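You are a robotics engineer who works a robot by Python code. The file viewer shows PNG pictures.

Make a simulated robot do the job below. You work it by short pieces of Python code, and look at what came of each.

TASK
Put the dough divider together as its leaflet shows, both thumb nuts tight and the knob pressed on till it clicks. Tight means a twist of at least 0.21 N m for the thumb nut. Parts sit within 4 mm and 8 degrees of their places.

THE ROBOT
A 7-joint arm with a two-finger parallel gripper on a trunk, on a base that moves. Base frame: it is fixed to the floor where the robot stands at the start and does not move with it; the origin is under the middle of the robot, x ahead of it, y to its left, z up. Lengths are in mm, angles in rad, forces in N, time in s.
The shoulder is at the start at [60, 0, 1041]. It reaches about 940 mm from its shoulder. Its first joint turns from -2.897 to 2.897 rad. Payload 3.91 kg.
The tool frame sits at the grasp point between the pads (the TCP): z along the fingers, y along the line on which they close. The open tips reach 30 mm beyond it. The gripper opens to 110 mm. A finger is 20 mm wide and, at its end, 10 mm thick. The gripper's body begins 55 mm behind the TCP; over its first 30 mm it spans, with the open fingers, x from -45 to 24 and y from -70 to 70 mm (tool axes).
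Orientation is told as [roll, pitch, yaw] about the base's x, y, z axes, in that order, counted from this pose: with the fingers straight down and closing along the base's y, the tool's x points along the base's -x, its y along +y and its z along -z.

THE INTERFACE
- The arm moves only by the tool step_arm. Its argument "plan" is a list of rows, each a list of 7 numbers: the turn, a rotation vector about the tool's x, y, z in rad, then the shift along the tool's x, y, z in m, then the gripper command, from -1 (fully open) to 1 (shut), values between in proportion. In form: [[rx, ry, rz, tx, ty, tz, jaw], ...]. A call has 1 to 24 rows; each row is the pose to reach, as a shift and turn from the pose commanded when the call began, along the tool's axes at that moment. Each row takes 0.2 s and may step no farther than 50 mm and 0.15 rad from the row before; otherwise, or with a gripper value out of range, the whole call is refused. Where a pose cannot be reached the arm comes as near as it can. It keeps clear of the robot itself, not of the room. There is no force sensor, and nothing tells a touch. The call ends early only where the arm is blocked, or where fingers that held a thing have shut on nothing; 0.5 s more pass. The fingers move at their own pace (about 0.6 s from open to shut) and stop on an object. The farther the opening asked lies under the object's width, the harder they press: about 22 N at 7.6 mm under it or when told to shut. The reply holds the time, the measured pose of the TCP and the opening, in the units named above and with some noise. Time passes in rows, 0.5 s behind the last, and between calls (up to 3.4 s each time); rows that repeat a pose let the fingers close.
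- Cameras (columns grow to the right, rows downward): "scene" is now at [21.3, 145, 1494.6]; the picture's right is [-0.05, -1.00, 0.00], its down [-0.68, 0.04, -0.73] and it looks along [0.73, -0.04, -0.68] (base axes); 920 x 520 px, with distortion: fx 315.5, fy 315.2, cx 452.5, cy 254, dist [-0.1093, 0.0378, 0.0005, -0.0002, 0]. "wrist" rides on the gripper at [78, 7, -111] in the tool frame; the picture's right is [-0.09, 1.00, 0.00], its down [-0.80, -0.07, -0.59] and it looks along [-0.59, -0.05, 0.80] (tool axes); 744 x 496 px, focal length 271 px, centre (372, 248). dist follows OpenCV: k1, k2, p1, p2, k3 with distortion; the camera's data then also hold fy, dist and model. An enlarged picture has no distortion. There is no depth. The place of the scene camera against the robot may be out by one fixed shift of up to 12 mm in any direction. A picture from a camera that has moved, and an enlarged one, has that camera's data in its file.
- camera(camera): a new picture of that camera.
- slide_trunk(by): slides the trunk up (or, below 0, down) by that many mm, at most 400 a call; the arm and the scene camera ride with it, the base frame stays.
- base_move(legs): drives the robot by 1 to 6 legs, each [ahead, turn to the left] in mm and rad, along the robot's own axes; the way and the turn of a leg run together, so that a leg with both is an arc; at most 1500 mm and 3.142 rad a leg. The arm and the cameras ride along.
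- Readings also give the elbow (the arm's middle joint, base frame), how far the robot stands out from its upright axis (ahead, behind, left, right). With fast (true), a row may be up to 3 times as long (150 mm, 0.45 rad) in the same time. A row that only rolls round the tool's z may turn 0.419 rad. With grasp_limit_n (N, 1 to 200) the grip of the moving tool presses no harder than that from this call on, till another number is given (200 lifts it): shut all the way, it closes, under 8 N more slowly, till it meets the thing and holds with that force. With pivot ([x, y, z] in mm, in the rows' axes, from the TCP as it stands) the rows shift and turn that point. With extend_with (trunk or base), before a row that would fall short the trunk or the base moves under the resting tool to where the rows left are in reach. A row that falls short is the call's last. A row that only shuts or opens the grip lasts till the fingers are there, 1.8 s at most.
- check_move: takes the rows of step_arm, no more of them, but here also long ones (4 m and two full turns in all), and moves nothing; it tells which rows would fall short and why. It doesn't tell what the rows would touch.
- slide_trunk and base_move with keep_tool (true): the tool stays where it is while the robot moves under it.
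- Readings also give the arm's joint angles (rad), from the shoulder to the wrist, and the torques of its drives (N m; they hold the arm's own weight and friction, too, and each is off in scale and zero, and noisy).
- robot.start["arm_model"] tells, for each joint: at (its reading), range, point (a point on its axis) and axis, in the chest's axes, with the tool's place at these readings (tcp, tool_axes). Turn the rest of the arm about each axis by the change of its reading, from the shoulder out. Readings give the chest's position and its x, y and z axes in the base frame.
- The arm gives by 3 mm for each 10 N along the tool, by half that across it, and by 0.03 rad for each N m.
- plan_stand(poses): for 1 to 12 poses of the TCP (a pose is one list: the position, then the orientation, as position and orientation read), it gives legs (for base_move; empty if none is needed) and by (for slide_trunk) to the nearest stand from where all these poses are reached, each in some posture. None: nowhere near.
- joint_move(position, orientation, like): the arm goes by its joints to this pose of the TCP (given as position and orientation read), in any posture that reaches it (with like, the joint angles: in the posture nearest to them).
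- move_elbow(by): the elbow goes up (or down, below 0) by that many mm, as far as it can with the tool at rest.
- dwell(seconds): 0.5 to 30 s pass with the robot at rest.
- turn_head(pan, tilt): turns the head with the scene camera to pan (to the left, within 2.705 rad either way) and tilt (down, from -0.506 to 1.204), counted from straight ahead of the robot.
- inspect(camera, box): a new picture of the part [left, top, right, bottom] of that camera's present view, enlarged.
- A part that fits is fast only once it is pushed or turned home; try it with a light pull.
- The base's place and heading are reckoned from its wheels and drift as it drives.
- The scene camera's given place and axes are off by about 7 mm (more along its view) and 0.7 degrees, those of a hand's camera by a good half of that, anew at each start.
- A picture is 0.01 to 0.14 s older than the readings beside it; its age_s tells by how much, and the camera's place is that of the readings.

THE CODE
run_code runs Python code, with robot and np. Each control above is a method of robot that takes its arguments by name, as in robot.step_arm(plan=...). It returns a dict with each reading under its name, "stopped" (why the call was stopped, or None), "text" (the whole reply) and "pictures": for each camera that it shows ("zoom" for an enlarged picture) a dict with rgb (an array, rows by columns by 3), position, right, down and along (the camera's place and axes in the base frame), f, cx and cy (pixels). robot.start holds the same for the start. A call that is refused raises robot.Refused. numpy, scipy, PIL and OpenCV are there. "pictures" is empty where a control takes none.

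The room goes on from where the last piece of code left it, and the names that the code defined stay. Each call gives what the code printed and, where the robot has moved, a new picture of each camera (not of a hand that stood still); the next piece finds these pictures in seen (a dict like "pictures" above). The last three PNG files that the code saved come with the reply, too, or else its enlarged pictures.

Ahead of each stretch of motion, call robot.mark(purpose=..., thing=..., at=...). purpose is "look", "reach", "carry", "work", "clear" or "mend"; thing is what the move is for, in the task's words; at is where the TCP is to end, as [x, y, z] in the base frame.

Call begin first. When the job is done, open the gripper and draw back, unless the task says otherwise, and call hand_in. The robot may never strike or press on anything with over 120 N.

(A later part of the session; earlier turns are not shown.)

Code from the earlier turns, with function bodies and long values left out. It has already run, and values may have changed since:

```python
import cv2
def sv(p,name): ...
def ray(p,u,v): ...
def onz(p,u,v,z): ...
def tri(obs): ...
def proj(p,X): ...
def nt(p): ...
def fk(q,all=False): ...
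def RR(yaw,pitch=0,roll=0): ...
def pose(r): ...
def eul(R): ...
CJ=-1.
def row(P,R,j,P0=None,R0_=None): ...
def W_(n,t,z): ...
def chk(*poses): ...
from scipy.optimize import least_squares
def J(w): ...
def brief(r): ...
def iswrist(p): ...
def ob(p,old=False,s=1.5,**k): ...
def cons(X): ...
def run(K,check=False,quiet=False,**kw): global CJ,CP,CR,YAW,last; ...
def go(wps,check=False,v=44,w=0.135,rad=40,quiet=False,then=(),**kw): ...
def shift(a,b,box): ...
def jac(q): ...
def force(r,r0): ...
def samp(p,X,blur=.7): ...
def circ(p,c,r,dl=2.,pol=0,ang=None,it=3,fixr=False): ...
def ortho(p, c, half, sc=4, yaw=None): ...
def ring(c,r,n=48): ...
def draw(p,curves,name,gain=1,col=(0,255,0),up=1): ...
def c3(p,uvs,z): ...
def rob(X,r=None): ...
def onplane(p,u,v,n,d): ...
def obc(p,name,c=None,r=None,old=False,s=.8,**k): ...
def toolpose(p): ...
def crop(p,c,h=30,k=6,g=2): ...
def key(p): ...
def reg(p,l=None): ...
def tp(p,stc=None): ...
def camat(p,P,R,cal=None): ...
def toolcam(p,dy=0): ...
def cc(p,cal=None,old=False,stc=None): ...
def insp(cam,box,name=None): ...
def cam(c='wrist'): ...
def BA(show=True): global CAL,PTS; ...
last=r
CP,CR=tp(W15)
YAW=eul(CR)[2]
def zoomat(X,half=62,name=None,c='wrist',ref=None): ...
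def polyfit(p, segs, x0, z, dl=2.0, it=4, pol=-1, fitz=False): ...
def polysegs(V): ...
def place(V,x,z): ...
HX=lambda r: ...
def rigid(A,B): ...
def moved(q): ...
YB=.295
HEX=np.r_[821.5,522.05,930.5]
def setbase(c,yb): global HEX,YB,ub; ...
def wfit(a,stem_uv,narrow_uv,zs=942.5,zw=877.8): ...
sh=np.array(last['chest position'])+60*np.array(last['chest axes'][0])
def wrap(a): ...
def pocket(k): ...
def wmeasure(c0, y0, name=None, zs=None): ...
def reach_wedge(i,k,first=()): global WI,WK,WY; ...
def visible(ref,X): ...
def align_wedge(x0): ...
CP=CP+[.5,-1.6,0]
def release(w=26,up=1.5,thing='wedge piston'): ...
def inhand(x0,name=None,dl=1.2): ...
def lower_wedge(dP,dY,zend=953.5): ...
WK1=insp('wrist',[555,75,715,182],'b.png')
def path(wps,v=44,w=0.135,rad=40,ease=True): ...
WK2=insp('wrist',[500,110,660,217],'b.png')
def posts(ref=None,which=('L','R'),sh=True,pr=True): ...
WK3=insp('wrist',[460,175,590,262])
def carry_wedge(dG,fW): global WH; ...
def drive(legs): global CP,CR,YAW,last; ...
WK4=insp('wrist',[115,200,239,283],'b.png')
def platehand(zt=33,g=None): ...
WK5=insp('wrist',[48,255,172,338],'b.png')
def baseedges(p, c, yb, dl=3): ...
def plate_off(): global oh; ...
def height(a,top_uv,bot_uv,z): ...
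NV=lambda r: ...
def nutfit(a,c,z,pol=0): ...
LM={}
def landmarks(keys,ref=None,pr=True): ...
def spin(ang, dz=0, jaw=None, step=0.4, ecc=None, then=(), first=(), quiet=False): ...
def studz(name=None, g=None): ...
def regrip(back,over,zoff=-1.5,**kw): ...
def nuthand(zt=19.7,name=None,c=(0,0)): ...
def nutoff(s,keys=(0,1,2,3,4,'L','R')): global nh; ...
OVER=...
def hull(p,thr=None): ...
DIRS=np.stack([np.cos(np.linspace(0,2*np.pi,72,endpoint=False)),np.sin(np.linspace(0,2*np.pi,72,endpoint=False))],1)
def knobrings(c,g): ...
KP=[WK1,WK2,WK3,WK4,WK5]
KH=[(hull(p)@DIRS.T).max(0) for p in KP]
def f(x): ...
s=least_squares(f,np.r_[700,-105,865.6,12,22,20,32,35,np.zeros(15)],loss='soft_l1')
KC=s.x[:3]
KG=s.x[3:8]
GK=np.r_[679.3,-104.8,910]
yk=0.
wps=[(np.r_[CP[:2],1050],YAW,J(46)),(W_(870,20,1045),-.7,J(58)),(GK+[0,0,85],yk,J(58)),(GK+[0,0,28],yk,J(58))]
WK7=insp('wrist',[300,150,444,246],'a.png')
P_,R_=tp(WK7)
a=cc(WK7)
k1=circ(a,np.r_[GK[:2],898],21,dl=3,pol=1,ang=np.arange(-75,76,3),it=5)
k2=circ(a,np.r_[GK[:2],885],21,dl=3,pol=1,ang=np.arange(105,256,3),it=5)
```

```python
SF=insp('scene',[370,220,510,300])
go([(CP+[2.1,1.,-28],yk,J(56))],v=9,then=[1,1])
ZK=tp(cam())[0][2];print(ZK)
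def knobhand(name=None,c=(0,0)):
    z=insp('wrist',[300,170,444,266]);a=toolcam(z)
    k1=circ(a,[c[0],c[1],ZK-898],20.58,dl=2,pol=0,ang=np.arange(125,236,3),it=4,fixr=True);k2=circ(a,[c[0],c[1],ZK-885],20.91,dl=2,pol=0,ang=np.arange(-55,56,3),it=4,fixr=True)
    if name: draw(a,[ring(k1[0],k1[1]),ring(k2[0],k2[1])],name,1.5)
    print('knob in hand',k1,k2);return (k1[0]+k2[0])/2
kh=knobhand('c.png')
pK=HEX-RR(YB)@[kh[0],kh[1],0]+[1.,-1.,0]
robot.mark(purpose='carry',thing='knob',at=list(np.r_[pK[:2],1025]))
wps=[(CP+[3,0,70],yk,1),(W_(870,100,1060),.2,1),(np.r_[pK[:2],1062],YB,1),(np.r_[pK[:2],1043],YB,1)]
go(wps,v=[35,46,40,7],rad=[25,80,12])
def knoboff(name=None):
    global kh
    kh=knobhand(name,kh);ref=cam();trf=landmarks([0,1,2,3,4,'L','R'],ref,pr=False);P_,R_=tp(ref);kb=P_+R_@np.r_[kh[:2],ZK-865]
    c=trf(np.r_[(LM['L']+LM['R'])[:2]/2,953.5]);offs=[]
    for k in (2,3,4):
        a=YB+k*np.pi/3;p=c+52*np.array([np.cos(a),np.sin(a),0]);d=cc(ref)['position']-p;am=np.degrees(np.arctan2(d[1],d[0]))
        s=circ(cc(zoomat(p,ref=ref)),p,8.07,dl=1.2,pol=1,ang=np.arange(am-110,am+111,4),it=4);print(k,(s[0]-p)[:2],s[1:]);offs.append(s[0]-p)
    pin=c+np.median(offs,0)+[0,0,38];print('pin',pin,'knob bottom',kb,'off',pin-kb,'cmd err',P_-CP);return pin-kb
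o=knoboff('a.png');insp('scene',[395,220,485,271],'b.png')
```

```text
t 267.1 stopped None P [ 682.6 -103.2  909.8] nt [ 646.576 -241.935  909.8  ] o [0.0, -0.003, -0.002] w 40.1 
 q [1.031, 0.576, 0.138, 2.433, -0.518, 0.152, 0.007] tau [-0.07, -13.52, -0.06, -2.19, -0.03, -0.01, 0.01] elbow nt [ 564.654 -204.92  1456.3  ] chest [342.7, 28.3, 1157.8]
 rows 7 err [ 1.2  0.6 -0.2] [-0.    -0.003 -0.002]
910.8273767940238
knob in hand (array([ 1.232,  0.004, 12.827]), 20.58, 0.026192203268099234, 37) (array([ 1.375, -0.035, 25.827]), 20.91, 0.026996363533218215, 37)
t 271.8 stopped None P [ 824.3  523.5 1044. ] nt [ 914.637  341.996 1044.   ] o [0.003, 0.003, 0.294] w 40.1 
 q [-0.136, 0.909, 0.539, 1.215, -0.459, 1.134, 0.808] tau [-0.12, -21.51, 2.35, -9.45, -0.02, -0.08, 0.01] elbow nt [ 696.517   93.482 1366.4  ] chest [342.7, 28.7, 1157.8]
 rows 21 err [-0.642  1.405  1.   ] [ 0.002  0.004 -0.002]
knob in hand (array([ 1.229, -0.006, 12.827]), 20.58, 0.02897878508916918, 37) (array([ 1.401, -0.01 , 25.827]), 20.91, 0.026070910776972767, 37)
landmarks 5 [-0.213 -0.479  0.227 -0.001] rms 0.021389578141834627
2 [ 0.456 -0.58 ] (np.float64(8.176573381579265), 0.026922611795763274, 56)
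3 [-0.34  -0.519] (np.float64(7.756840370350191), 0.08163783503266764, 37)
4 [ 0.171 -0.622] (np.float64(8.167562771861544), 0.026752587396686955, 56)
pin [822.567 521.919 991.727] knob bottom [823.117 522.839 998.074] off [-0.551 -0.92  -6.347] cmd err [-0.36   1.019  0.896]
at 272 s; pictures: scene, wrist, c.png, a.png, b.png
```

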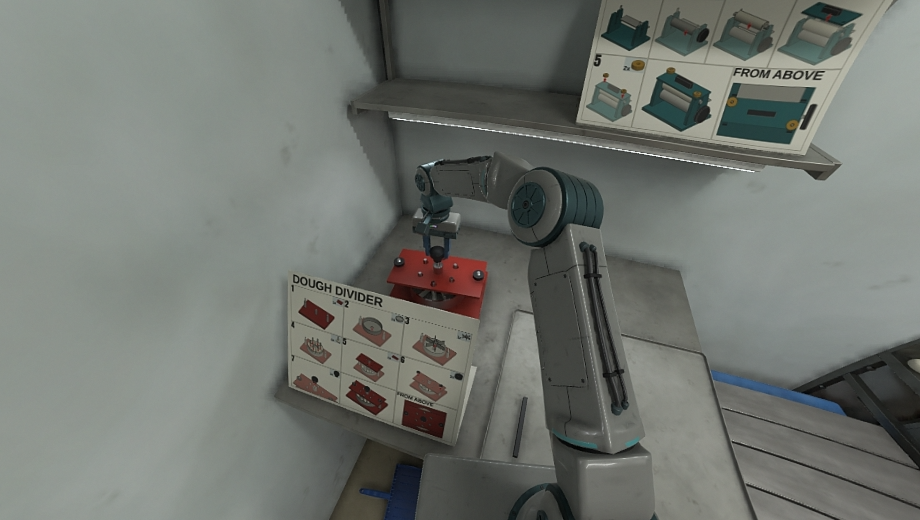

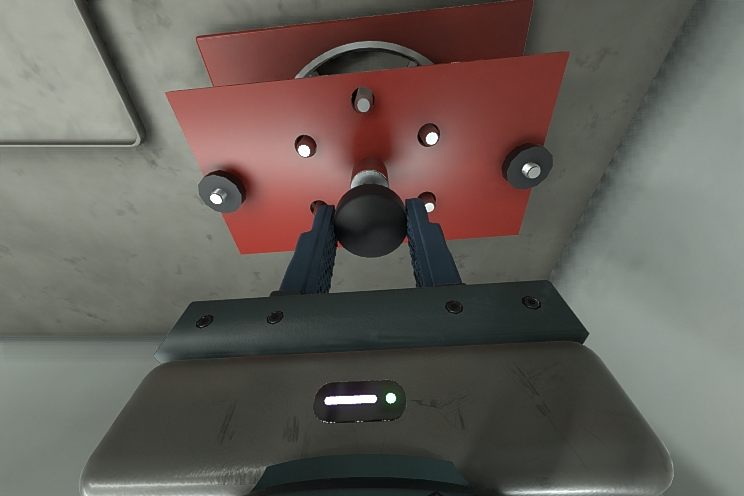

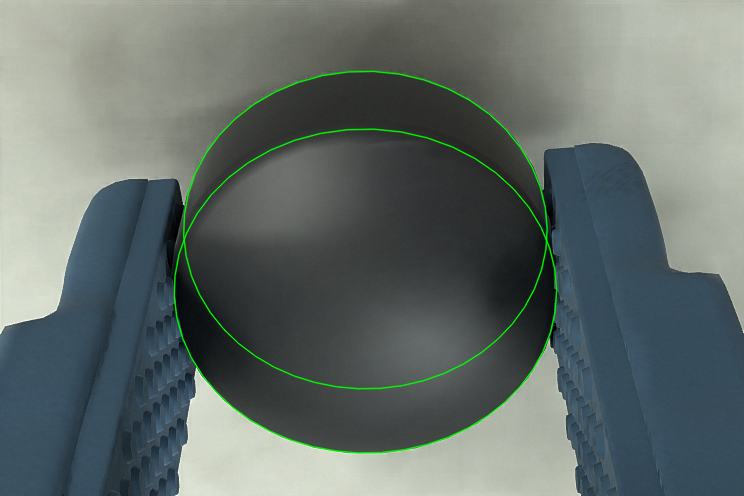

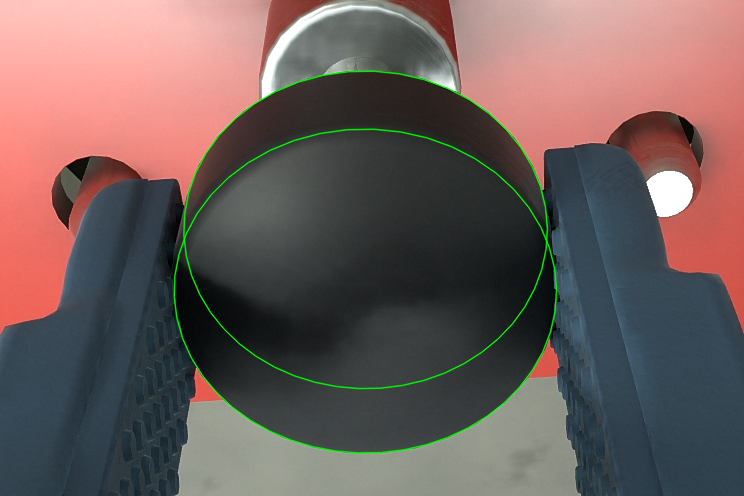

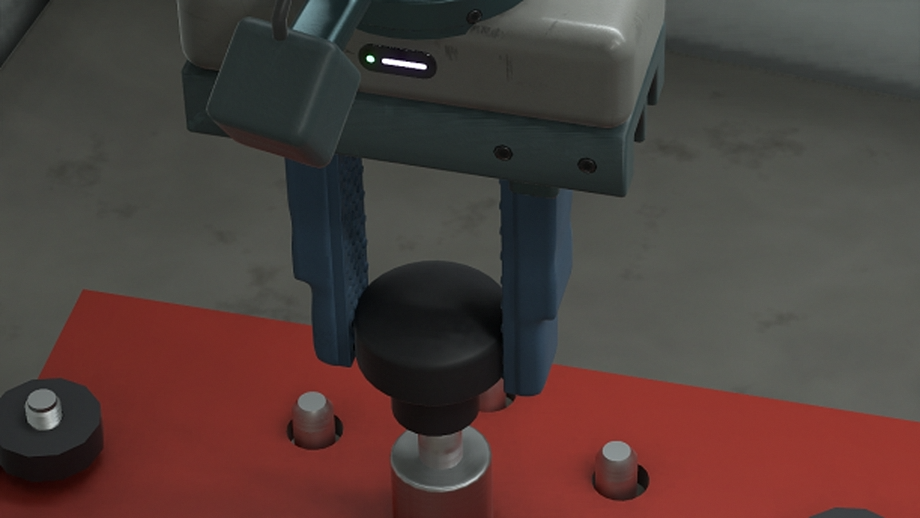

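```python
go([(CP+[-.2,-.55,-4.8],YAW,1)],v=2)
o=knoboff();RF=last
assert np.linalg.norm(o[:2])<1.5
c=CP+np.r_[o[:2]*.6,0]
go([(c-[0,0,1],YAW,1),(c-[0,0,6],YAW,1),(c-[0,0,15],YAW,1)],v=[.8,2,3],rad=.3)
o=knoboff('a.png');print(force(last,RF));insp('scene',[395,220,485,271],'b.png')
```

```text
t 273.1 stopped None P [ 821.6  522.4 1040. ] nt [ 911.769  341.477 1040.   ] o [0.003, 0.001, 0.294] w 40.1 
 q [-0.134, 0.911, 0.538, 1.225, -0.459, 1.122, 0.81] tau [0.32, -22.33, 2.51, -9.31, 0.09, 0.1, -0.02] elbow nt [ 699.118   92.729 1364.7  ] chest [342.6, 28.5, 1157.8]
 rows 4 err [-3.142  0.855  1.8  ] [ 0.003  0.002 -0.002]
knob in hand (array([ 1.235, -0.003, 12.827]), 20.58, 0.02644276095376341, 37) (array([ 1.394, -0.012, 25.827]), 20.91, 0.02619340330160469, 37)
landmarks 5 [-1.019 -0.948  0.145 -0.001] rms 0.017356970289131652
2 [ 0.463 -0.588] (np.float64(8.170785906514197), 0.028624262064332662, 56)
3 [-0.334 -0.524] (np.float64(7.731026893308049), 0.07883644636147125, 37)
4 [ 0.19  -0.615] (np.float64(8.169020599328402), 0.02749783771059011, 56)
pin [821.779 521.444 991.645] knob bottom [821.291 521.467 993.524] off [ 0.488 -0.023 -1.879] cmd err [-2.042  0.162  1.148]
t 275.0 stopped None P [ 825.   522.6 1025.7] nt [ 915.137  340.97  1025.7  ] o [-0.001, -0.001, 0.295] w 40.1 
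 q [-0.131, 0.934, 0.548, 1.232, -0.489, 1.105, 0.827] tau [-0.82, -19.87, 2.44, -7.45, 0.34, 0.88, 0.01] elbow nt [ 702.11    91.893 1359.7  ] chest [343.0, 27.9, 1157.7]
 rows 9 err [-0.035  1.069  2.5  ] [-0.001 -0.001 -0.001]
knob in hand (array([ 1.235, -0.012, 12.827]), 20.58, 0.027559724213247705, 37) (array([ 1.426, -0.   , 25.827]), 20.91, 0.028363956791046974, 37)
landmarks 5 [ 0.483 -0.246  0.156 -0.001] rms 0.01051353053501676
2 [ 0.44  -0.602] (np.float64(8.177303495184823), 0.02746357159180235, 56)
3 [-0.39  -0.567] (np.float64(7.7248468581703245), 0.07526419102047388, 37)
4 [ 0.228 -0.617] (np.float64(8.162576827407454), 0.026030042314697077, 56)
pin [823.315 522.146 991.656] knob bottom [823.634 522.063 979.974] off [-0.319  0.082 11.682] cmd err [-0.139  0.957  2.602]
[-2.926 -1.116 -3.286]
at 275 s; pictures: scene, wrist, a.png, b.png
```

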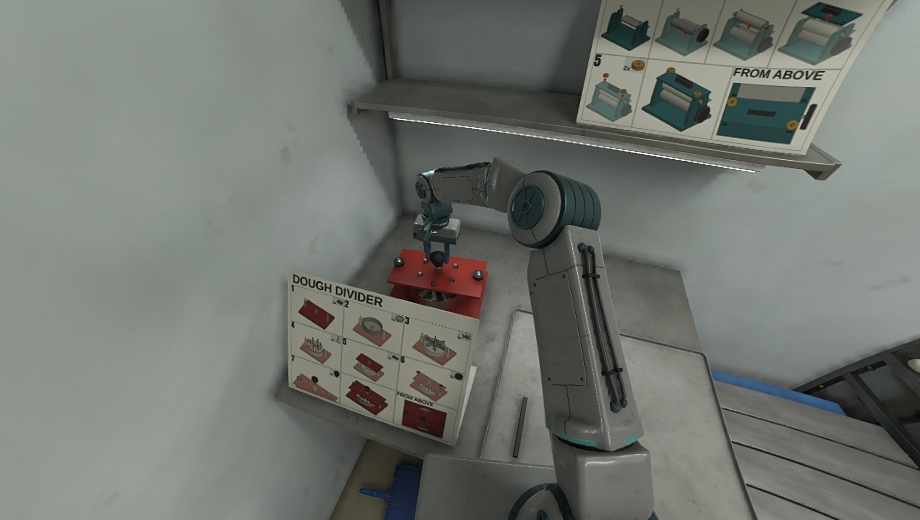

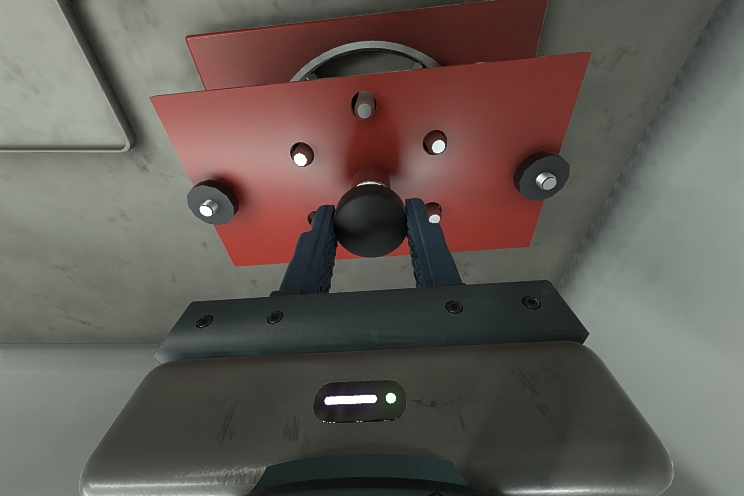

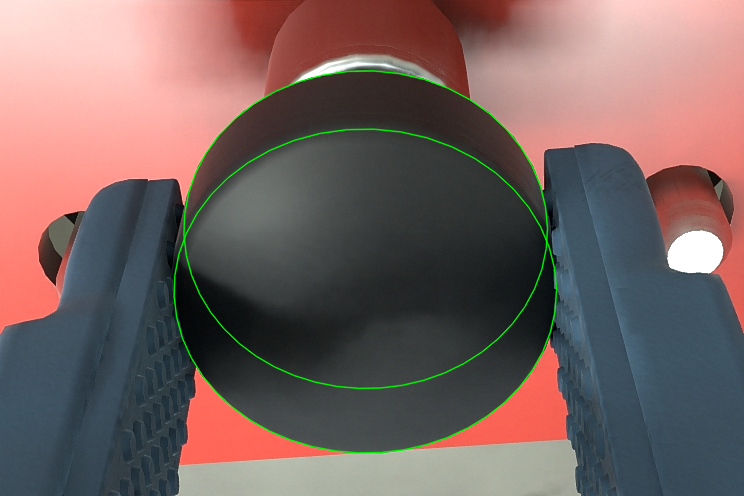

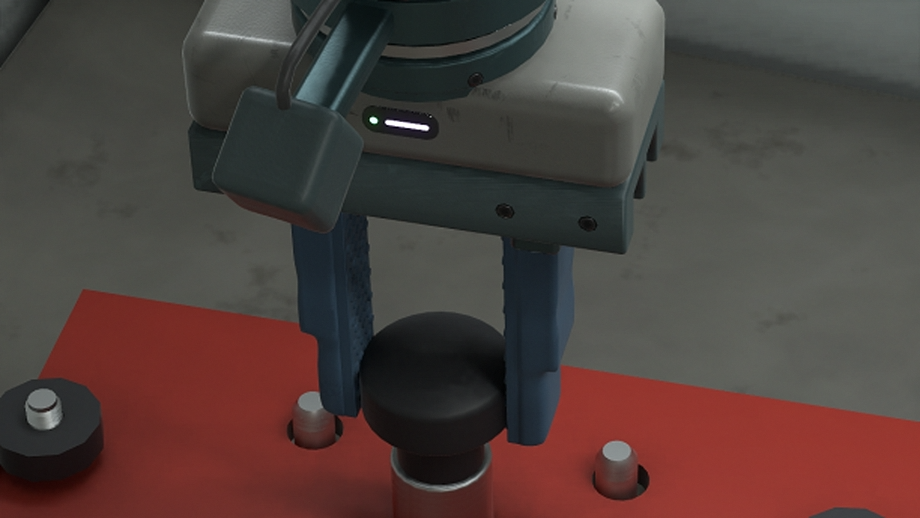

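```python
robot.mark(purpose='work',thing='knob: press it on till it clicks',at=list(np.r_[CP[:2],1024]))
ZC=CP[2]
go([(CP-[0,0,14],YAW,1)],v=3)
o=knoboff('a.png');print(force(last,RF));insp('scene',[395,220,485,271],'b.png')
```

```text
t 276.6 stopped None P [ 824.6  522.6 1022.8] nt [ 914.745  341.053 1022.8  ] o [0.007, -0.003, 0.296] w 40.3 
 q [-0.129, 0.941, 0.545, 1.232, -0.487, 1.091, 0.826] tau [-0.52, -9.07, 0.27, -0.06, 0.11, -0.59, 0.0] elbow nt [ 702.501   91.81  1355.3  ] chest [342.3, 27.0, 1158.3]
 rows 7 err [-0.435  1.069 13.6  ] [ 0.008 -0.001  0.   ]
knob in hand (array([ 0.364,  2.15 , 12.827]), 20.58, 0.44199579679819934, 37) (array([ 0.049, -0.113, 25.827]), 20.91, 0.08031539243438601, 37)
landmarks 5 [ 0.278 -0.066  0.082  0.   ] rms 0.010581262261243249
2 [ 0.403 -0.637] (np.float64(8.184959207965717), 0.026714432053990933, 56)
3 [-0.318 -0.649] (np.float64(7.732472999187055), 0.08150757973642353, 39)
4 [ 0.265 -0.645] (np.float64(8.164628994039141), 0.027140445224598686, 56)
pin [823.142 522.302 991.582] knob bottom [824.24  523.847 976.647] off [-1.098 -1.545 14.935] cmd err [-0.351  0.999 13.266]
[ -4.444  -2.112 -21.492]
at 277 s; pictures: scene, wrist, a.png, b.png
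```

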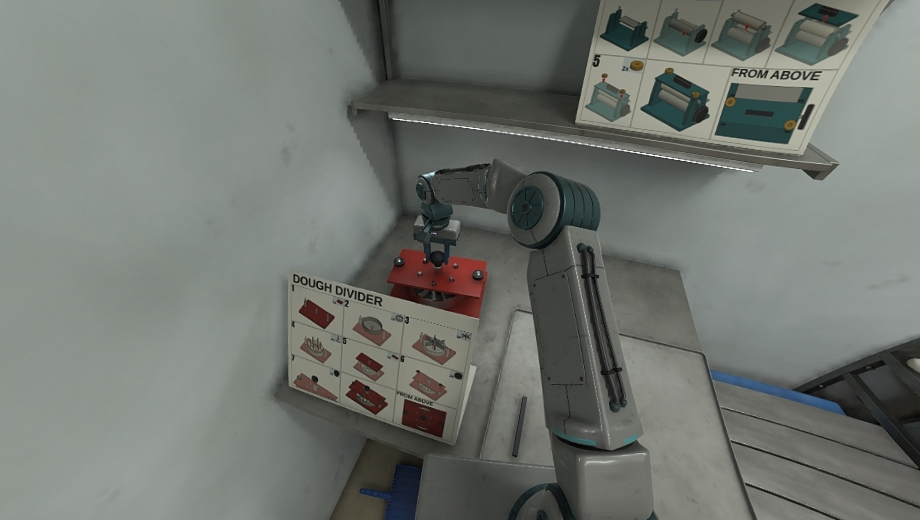

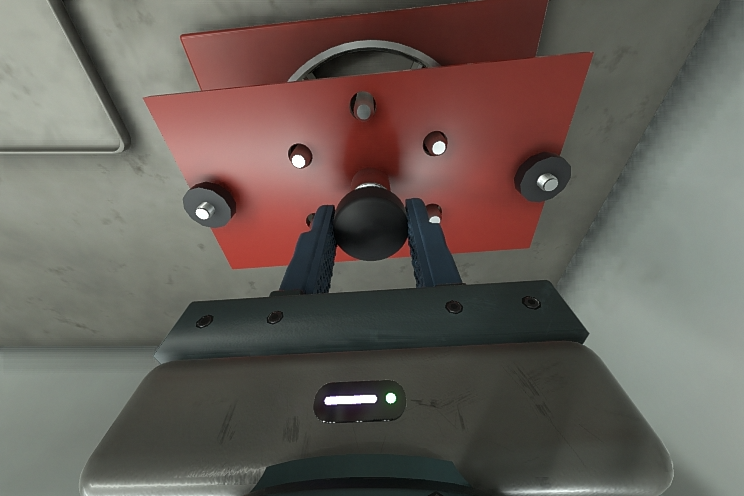

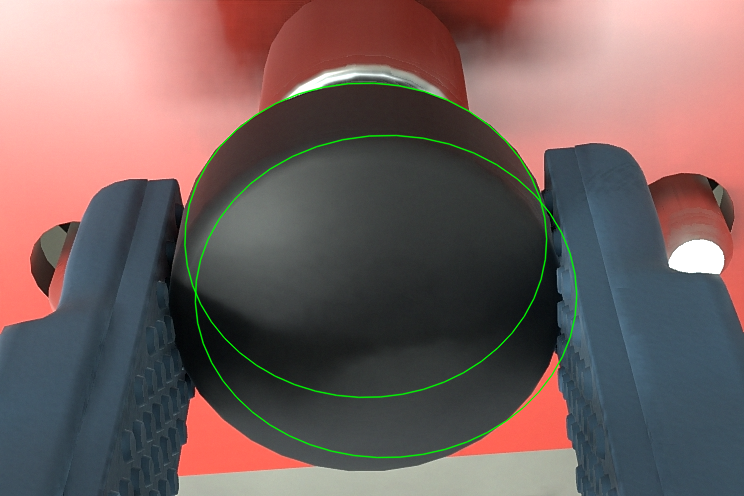

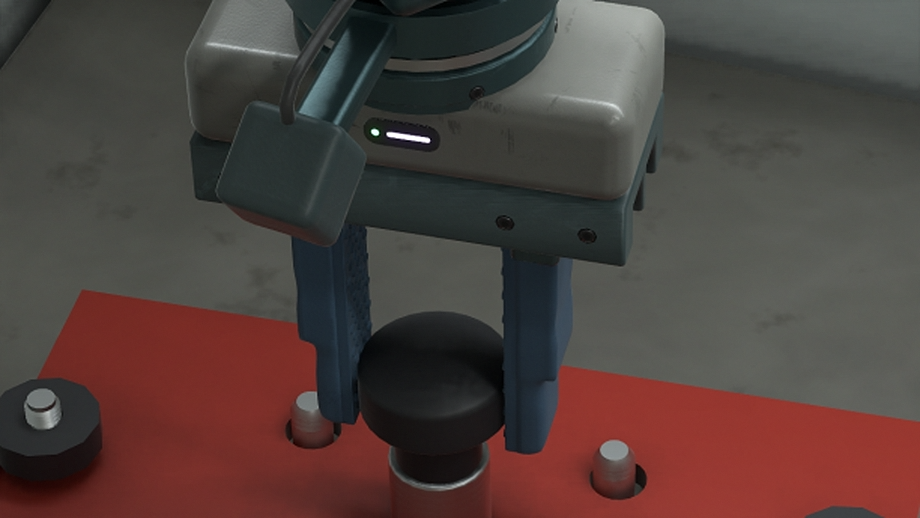

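```python
Sp=insp('scene',[395,220,485,271])
robot.mark(purpose='work',thing='knob: check it with a light pull',at=list(np.r_[CP[:2],1024]))
go([(np.r_[CP[:2],1026.5],YAW,1)],v=3.5)
print(force(last,RF),tp(cam())[0]);Sq=insp('scene',[395,220,485,271],'b.png');kh=np.array([0,0,0.]);insp('wrist',[300,170,444,266],'a.png')
```

```text
t 278.4 stopped None P [ 823.7  522.2 1026.9] nt [ 913.782  340.848 1026.9  ] o [0.004, 0.001, 0.295] w 40.3 
 q [-0.129, 0.927, 0.545, 1.236, -0.478, 1.105, 0.822] tau [-0.3, -21.55, 2.7, -9.11, 0.19, 0.24, -0.04] elbow nt [ 700.672   91.378 1358.8  ] chest [342.9, 28.9, 1157.7]
 rows 7 err [-1.335  0.669  0.4  ] [ 0.004  0.002 -0.001]
[-0.461  0.735 -1.17 ] [ 823.39   522.436 1027.922]
at 278 s; pictures: scene, wrist, b.png, a.png
```

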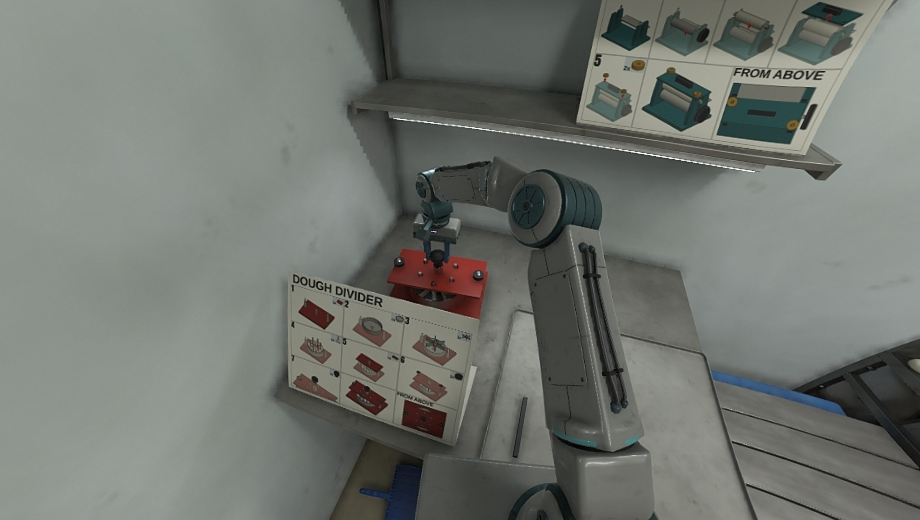

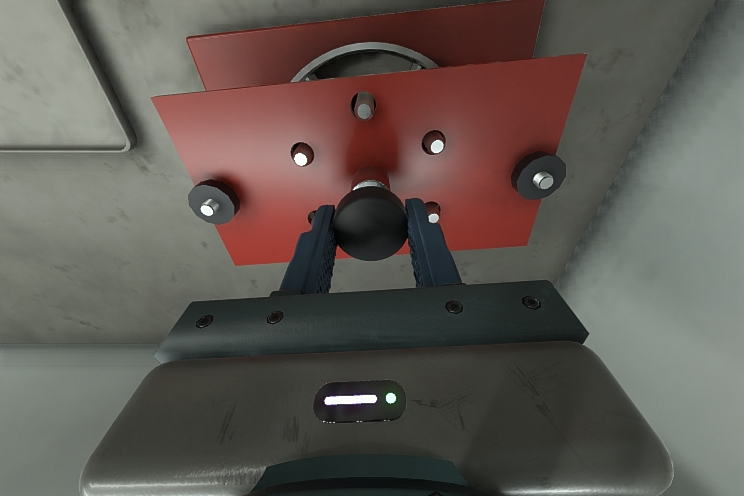

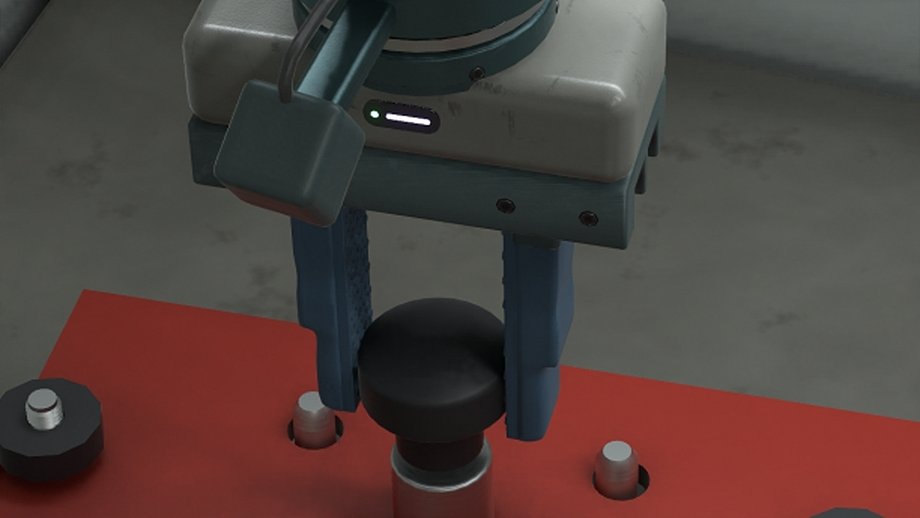

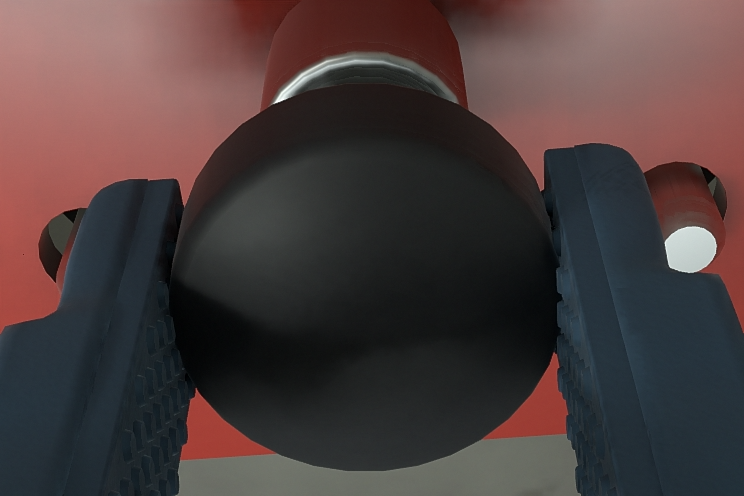

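```python
ZK=907.8;kh=np.array([1.3,0,0])
robot.mark(purpose='work',thing='knob: lift clear and set it on the pin again',at=list(np.r_[CP[:2],1022.5]))
go([(np.r_[CP[:2],1046],YAW,1)],v=7,quiet=True)
go([(np.r_[CP[:2],1035.5],YAW,1)],v=4)
o=knoboff('a.png');RF=last
assert np.linalg.norm(o[:2])<1.8
c=CP+np.r_[o[:2]*.6,0]
go([(c-[0,0,1],YAW,1),(c-[0,0,6],YAW,1),(np.r_[c[:2],1018],YAW,1)],v=[.8,2,3],rad=.3)
o=knoboff('a.png');print(force(last,RF));insp('scene',[395,220,485,271],'b.png')
```

```text
t 281.2 stopped None P [ 824.4  522.9 1036.8] nt [ 914.611  341.388 1036.8  ] o [0.004, 0.001, 0.295] w 40.3 
 q [-0.131, 0.916, 0.543, 1.227, -0.468, 1.121, 0.815] tau [-0.2, -21.5, 2.36, -9.66, 0.0, 0.08, -0.04] elbow nt [ 696.639   90.186 1361.5  ] chest [342.6, 28.8, 1157.7]
 rows 5 err [-0.635  1.369  1.3  ] [ 0.004  0.002 -0.001]
knob in hand (array([ 0.989, -0.021,  9.8  ]), 20.58, 0.02825932408517673, 37) (array([ 1.331,  0.047, 22.8  ]), 20.91, 0.025494106583607845, 37)
landmarks 5 [ 0.333  0.438  0.222 -0.   ] rms 0.01808884395237156
2 [ 0.427 -0.623] (np.float64(8.173342692195583), 0.027193222338505407, 53)
3 [-0.346 -0.572] (np.float64(7.739532871296634), 0.07697904475285267, 37)
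4 [ 0.228 -0.625] (np.float64(8.171412014922042), 0.027135939390256603, 56)
pin [823.164 522.811 991.722] knob bottom [823.071 522.64  994.213] off [ 0.093  0.171 -2.491] cmd err [-0.722  1.298  1.511]
t 283.4 stopped None P [ 825.4  523.2 1022.3] nt [ 915.652  341.475 1022.3  ] o [0.005, 0.001, 0.295] w 40.3 
 q [-0.136, 0.937, 0.534, 1.23, -0.473, 1.094, 0.817] tau [-0.89, -18.96, 2.38, -6.82, 0.17, -0.77, 0.02] elbow nt [ 699.742   94.232 1356.7  ] chest [341.5, 27.0, 1157.6]
 rows 10 err [0.309 1.566 4.3  ] [ 0.004  0.002 -0.001]
knob in hand (array([ 0.993, -0.05 ,  9.8  ]), 20.58, 0.029087344652037217, 37) (array([ 1.31 ,  0.019, 22.8  ]), 20.91, 0.02774435888266069, 37)
landmarks 5 [ 0.385 -0.538 -0.141 -0.001] rms 0.020411022794282613
2 [ 0.45  -0.586] (np.float64(8.177021469809082), 0.026389420867033664, 55)
3 [-0.458 -0.561] (np.float64(7.709924842566517), 0.07854002149924488, 36)
4 [ 0.208 -0.618] (np.float64(8.168287336068365), 0.02702552320035334, 56)
pin [823.198 521.864 991.359] knob bottom [823.616 522.007 979.425] off [-0.418 -0.142 11.934] cmd err [-0.195  0.54   4.221]
[-2.176 -0.304 -4.354]
at 283 s; pictures: scene, wrist, a.png, b.png
```

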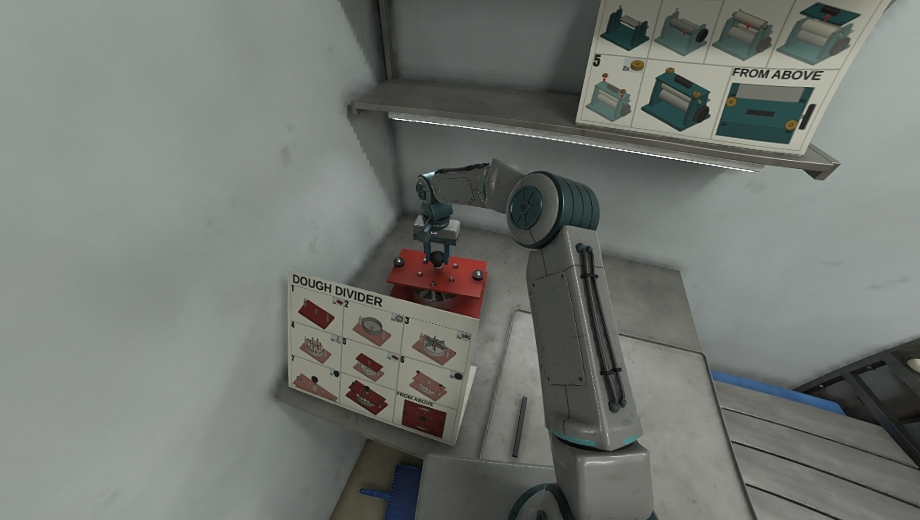

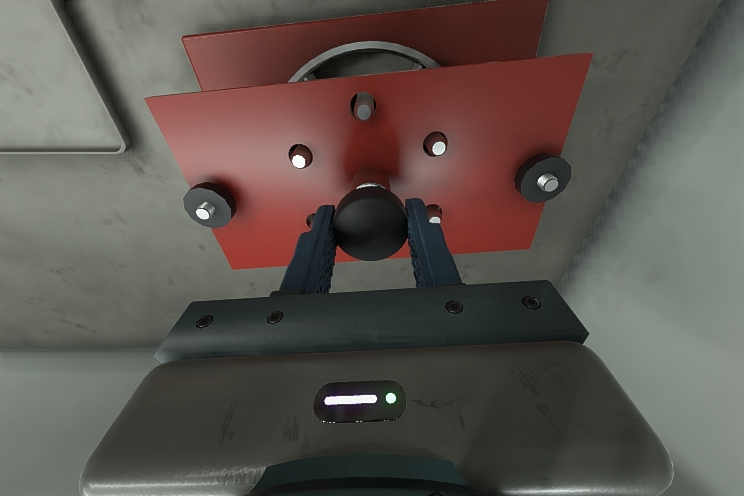

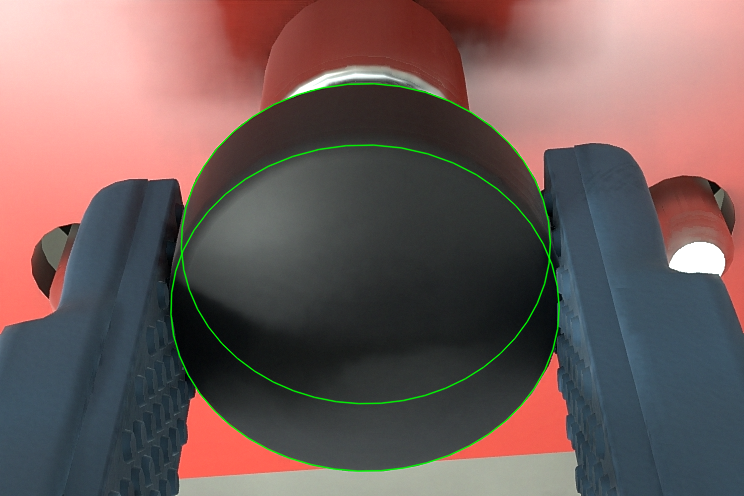

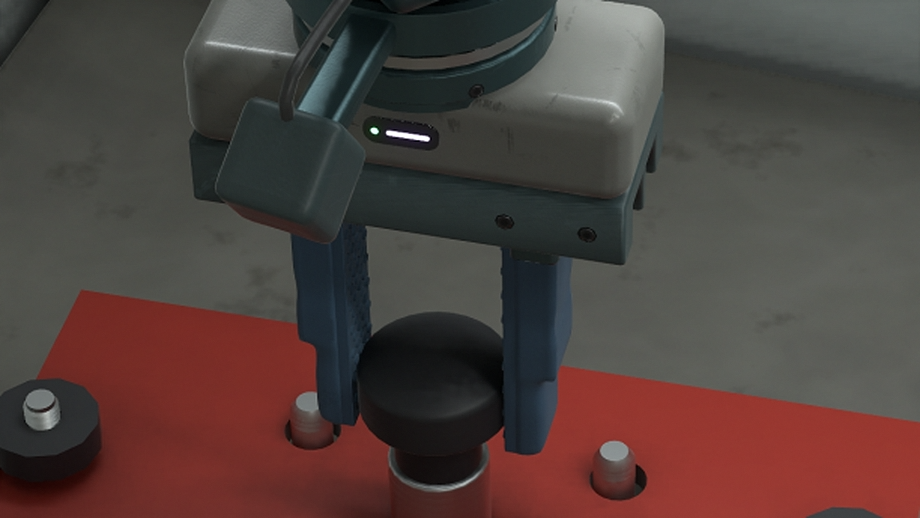

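```python
KX=np.array([823.7,521.2])
robot.mark(purpose='work',thing='knob: press it on till it clicks',at=list(np.r_[KX,1047]))
go([(CP+[0,0,3],YAW,J(56))],then=[J(56)],quiet=True)
go([(np.r_[KX,1056],YAW,J(56))],v=14,quiet=True)
def knobz(name=None):
    ref=cam();trf=landmarks([0,1,2,3,4,'L','R'],ref,pr=False);c=trf(np.r_[(LM['L']+LM['R'])[:2]/2+[.25,-.6],979.5]);a=cc(zoomat(c+[0,0,25],62,ref=ref))
    k=circ(a,c+[0,0,20],20.91,dl=2,pol=0,ang=np.degrees(YB)+np.arange(140,221,2),it=4,fixr=True);C=a['position']
    u=(c-C)[:2]/np.linalg.norm((c-C)[:2]);z=C[2]+(k[0][2]-C[2])*((c-C)[:2]@u)/((k[0]-C)[:2]@u)
    if name: draw(a,[ring(k[0],k[1])],name,1.5)
    print('knob rim',k,'height over nominal seat %.2f'%(z-20-c[2]))
knobz('c.png');Sa=insp('scene',[395,220,485,271])
go([(CP,YAW,1)],quiet=True);RF=last
go([(np.r_[KX,1023],YAW,1)],v=4)
print(force(last,RF),tp(cam())[0]);insp('scene',[395,210,485,261],'b.png')
```

```text
landmarks 5 [-0.077 -0.085 -0.27  -0.   ] rms 0.016656030142413607
knob rim (array([823.145, 522.252, 999.23 ]), 20.91, 0.027031688202139748, 41) height over nominal seat 0.72
t 288.2 stopped None P [ 821.3  521.7 1048.9] nt [ 911.33   340.854 1048.9  ] o [0.007, -0.008, 0.295] w 0.0 
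 q [-0.129, 0.911, 0.559, 1.218, -0.482, 1.133, 0.826] tau [-0.92, 3.25, -1.99, 8.56, 0.08, -1.21, -0.01] elbow nt [ 696.877   92.282 1362.2  ] chest [340.3, 23.9, 1159.1]
 rows 10 err [-2.4  0.5 25.9] [ 0.009 -0.006 -0.001]
[ -7.797  -4.473 -41.019] [ 821.156  521.776 1049.905]
at 288 s; pictures: scene, wrist, c.png, b.png
```

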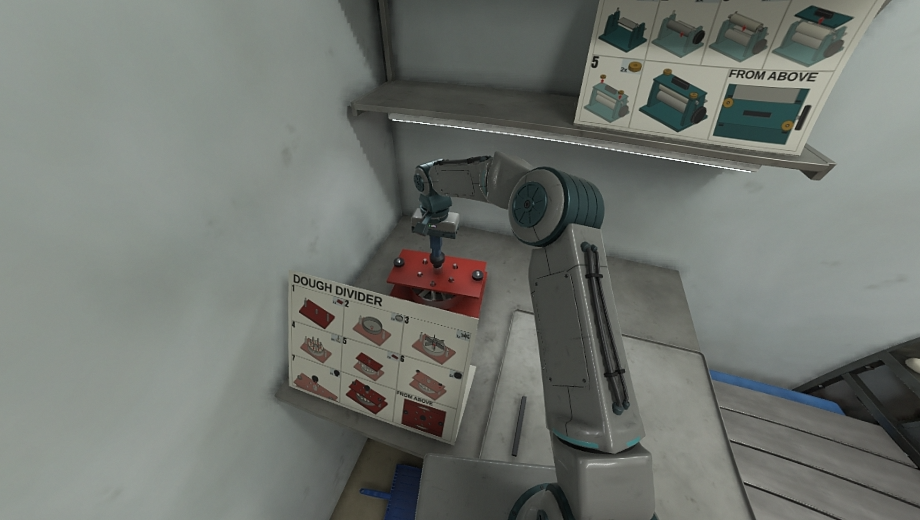

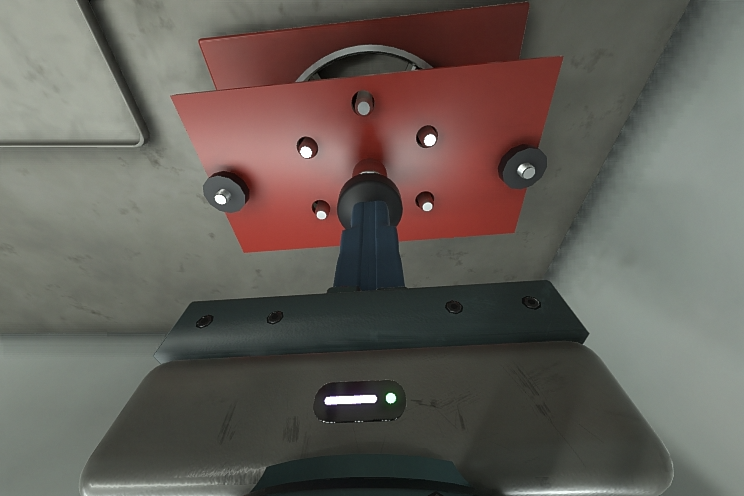

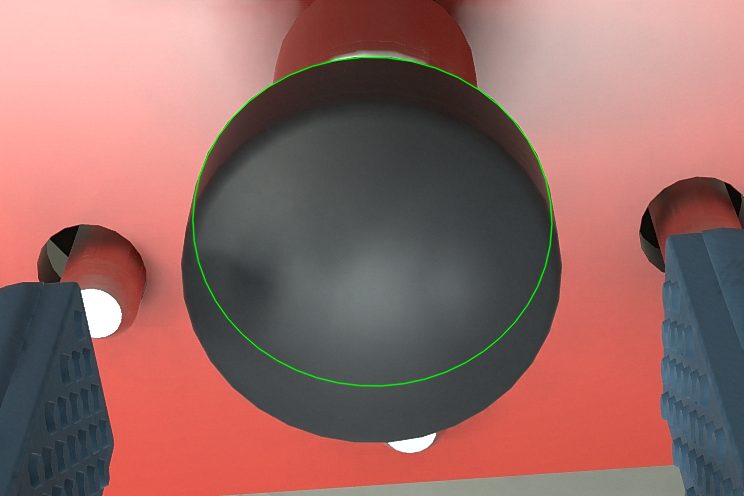

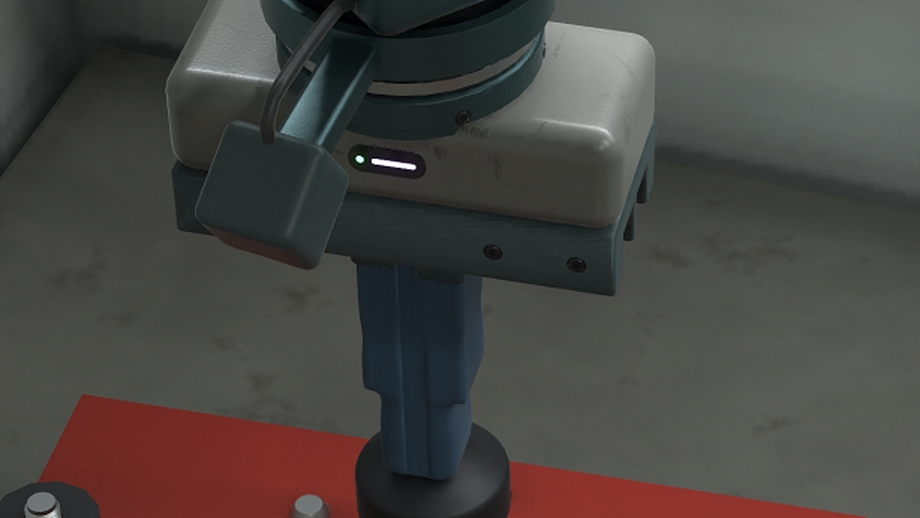

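```python
knobz('c.png')
```

```text
landmarks 5 [-0.188 -0.721  0.679  0.   ] rms 0.019743707522723697
knob rim (array([ 823.   ,  521.691, 1000.179]), 20.91, 0.026726575362143734, 41) height over nominal seat 0.64
at 288 s; pictures: c.png
```

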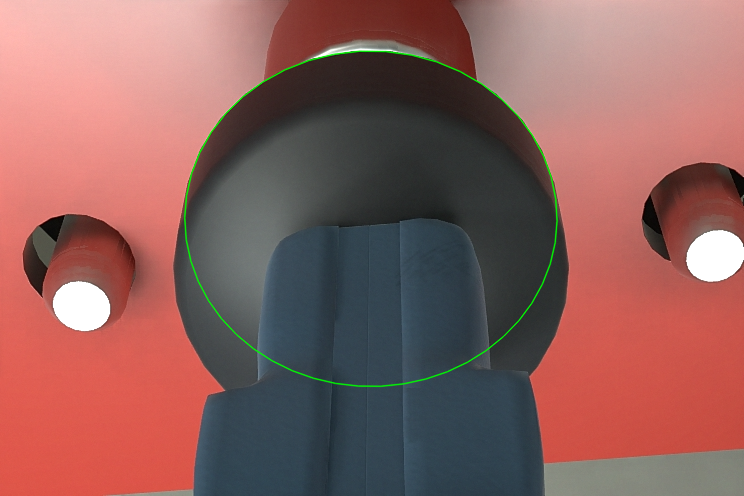

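```python
go([(np.r_[KX+[1,.5],1012.5],YAW,1)],v=3)
print(force(last,RF),tp(cam())[0]);knobz('c.png')
```

```text
time_s: 289.6
position: [824.3, 527.1, 1049.0]
orientation: [0.006, -0.004, 0.295]
width: 0.0
joint angles: [-0.136, 0.911, 0.553, 1.201, -0.471, 1.148, 0.815]
joint torques: [-0.26, -17.45, 1.42, -4.95, 0.11, 1.61, 0.0]
elbow: [661.0, 236.9, 1366.1]
joints allow a turn about the tool's z of: [2.793, -4.189]
trunk travel left (down, up): [-604.0, 6.0]
robot x, y, heading: [341.8, 24.3, 0.412]
stands out: [695.0, 250.0, 324.0, 258.0]
chest position: [343.0, 26.9, 1158.7]
chest axes: [[0.9171, 0.3986, 0.0006], [-0.3986, 0.9171, 0.0002], [-0.0004, -0.0004, 1.0]]
head pan, tilt: [0.099, 0.75]
stopped in row 5: the arm was blocked; the commanded pose is now the measured one
t 289.6 stopped stopped in row 5: the arm was blocked; the commanded pose is now the measured one P [ 824.3  527.1 1049. ] nt [ 915.381  345.518 1049.   ] o [0.006, -0.004, 0.295] w 0.0 
 q [-0.136, 0.911, 0.553, 1.201, -0.471, 1.148, 0.815] tau [-0.26, -17.45, 1.42, -4.95, 0.11, 1.61, 0.0] elbow nt [ 695.673   95.295 1366.1  ] chest [343.0, 26.9, 1158.7]
 rows 6 err [-0.4  5.4 36.5] [ 0.007 -0.002 -0.001]
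[-5.231 -5.452 -5.795] [ 824.645  526.668 1049.076]
landmarks 5 [ 0.181 -0.262 -0.262 -0.001] rms 0.031478537805355866
knob rim (array([823.284, 521.966, 999.238]), 20.91, 0.0295602241190025, 41) height over nominal seat 0.45
at 290 s; pictures: scene, wrist, c.png
```

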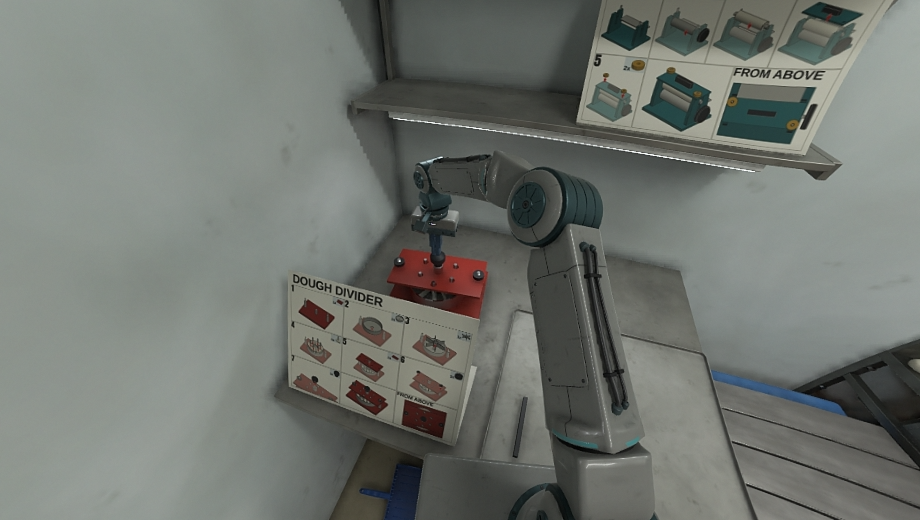

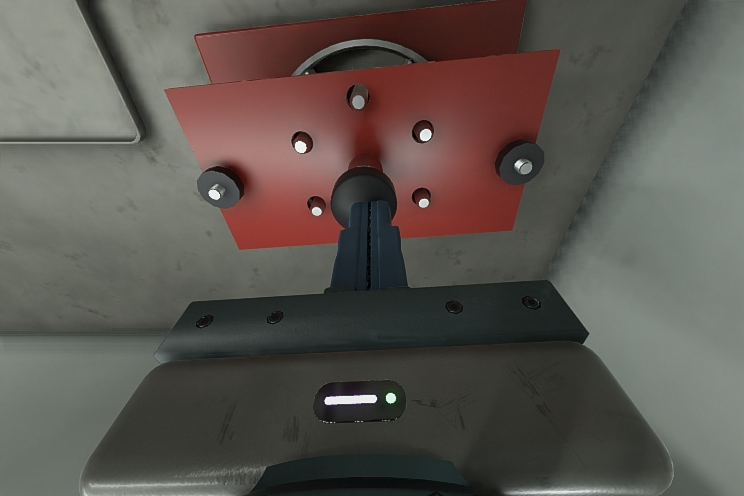

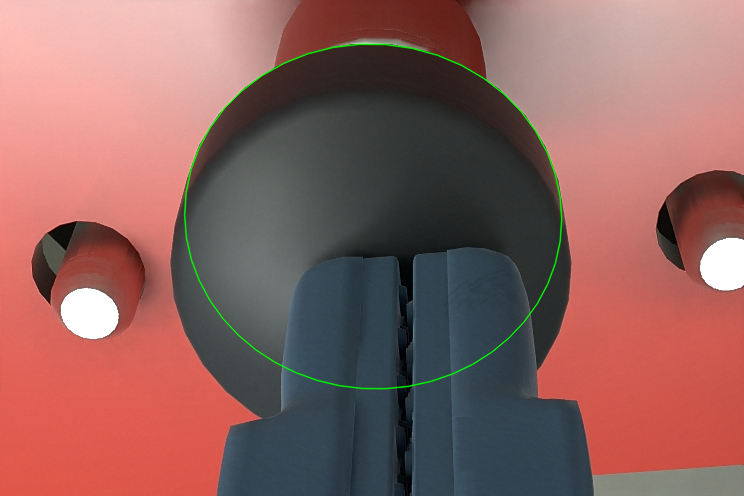

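```python
import inspect as _i
print(CP, CR, YAW, CJ)
print({k:v for k,v in last.items() if k not in ('pictures','text')})
insp('scene',[395,220,485,271],'b.png')
```

```text
[ 824.3  527.1 1049. ] [[-0.957 -0.291  0.002]
 [-0.291  0.957  0.007]
 [-0.004  0.006 -1.   ]] 0.296 1.0
{'stopped': 'stopped in row 5: the arm was blocked; the commanded pose is now the measured one', 'time_s': 289.6, 'position': [824.3, 527.1, 1049.0], 'orientation': [0.006, -0.004, 0.295], 'width': 0.0, 'joint angles': [-0.136, 0.911, 0.553, 1.201, -0.471, 1.148, 0.815], 'joint torques': [-0.26, -17.45, 1.42, -4.95, 0.11, 1.61, 0.0], 'elbow': [661.0, 236.9, 1366.1], "joints allow a turn about the tool's z of": [2.793, -4.189], 'trunk travel left (down, up)': [-604.0, 6.0], 'robot x, y, heading': [341.8, 24.3, 0.412], 'stands out': [695.0, 250.0, 324.0, 258.0], 'chest position': [343.0, 26.9, 1158.7], 'chest axes': [[0.9171, 0.3986, 0.0006], [-0.3986, 0.9171, 0.0002], [-0.0004, -0.0004, 1.0]], 'head pan, tilt': [0.099, 0.75], 'stopped in row 5': 'the arm was blocked; the commanded pose is now the measured one'}
at 290 s; pictures: b.png
```

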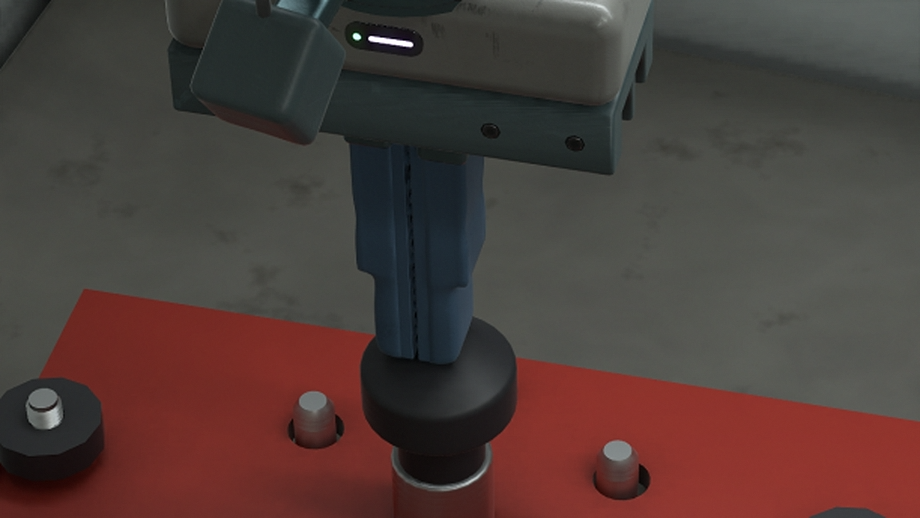

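```python
robot.mark(purpose='work',thing='knob',at=[823.2,522.2,1024])
go([(np.array([823.6,523.5,1057]),YB,J(20)),(np.array([823.2,522.2,1057]),YB,J(58))],then=[J(58)],rad=3)
print(last['position'],last['width'])
knobz('k.png')
insp('scene',[395,220,485,271],'b.png')
```

```text
t 290.4 stopped None P [ 824.7  520.6 1052.6] nt [ 914.43   339.076 1052.6  ] o [-0.002, -0.006, 0.296] w 58.4 
 q [-0.129, 0.895, 0.552, 1.222, -0.469, 1.145, 0.815] tau [-0.27, -21.42, 2.47, -9.56, 0.07, 0.19, -0.04] elbow nt [ 692.663   90.718 1370.7  ] chest [343.2, 28.1, 1159.5]
 rows 2 err [ 1.5 -1.6 -4.4] [-0.    -0.006 -0.   ]
[824.7, 520.6, 1052.6] 58.4
landmarks 5 [ 0.044 -1.021 -0.865 -0.001] rms 0.023421216726863935
knob rim (array([823.198, 521.388, 998.635]), 20.91, 0.026963645577147588, 41) height over nominal seat 0.61
at 290 s; pictures: scene, wrist, k.png, b.png
```

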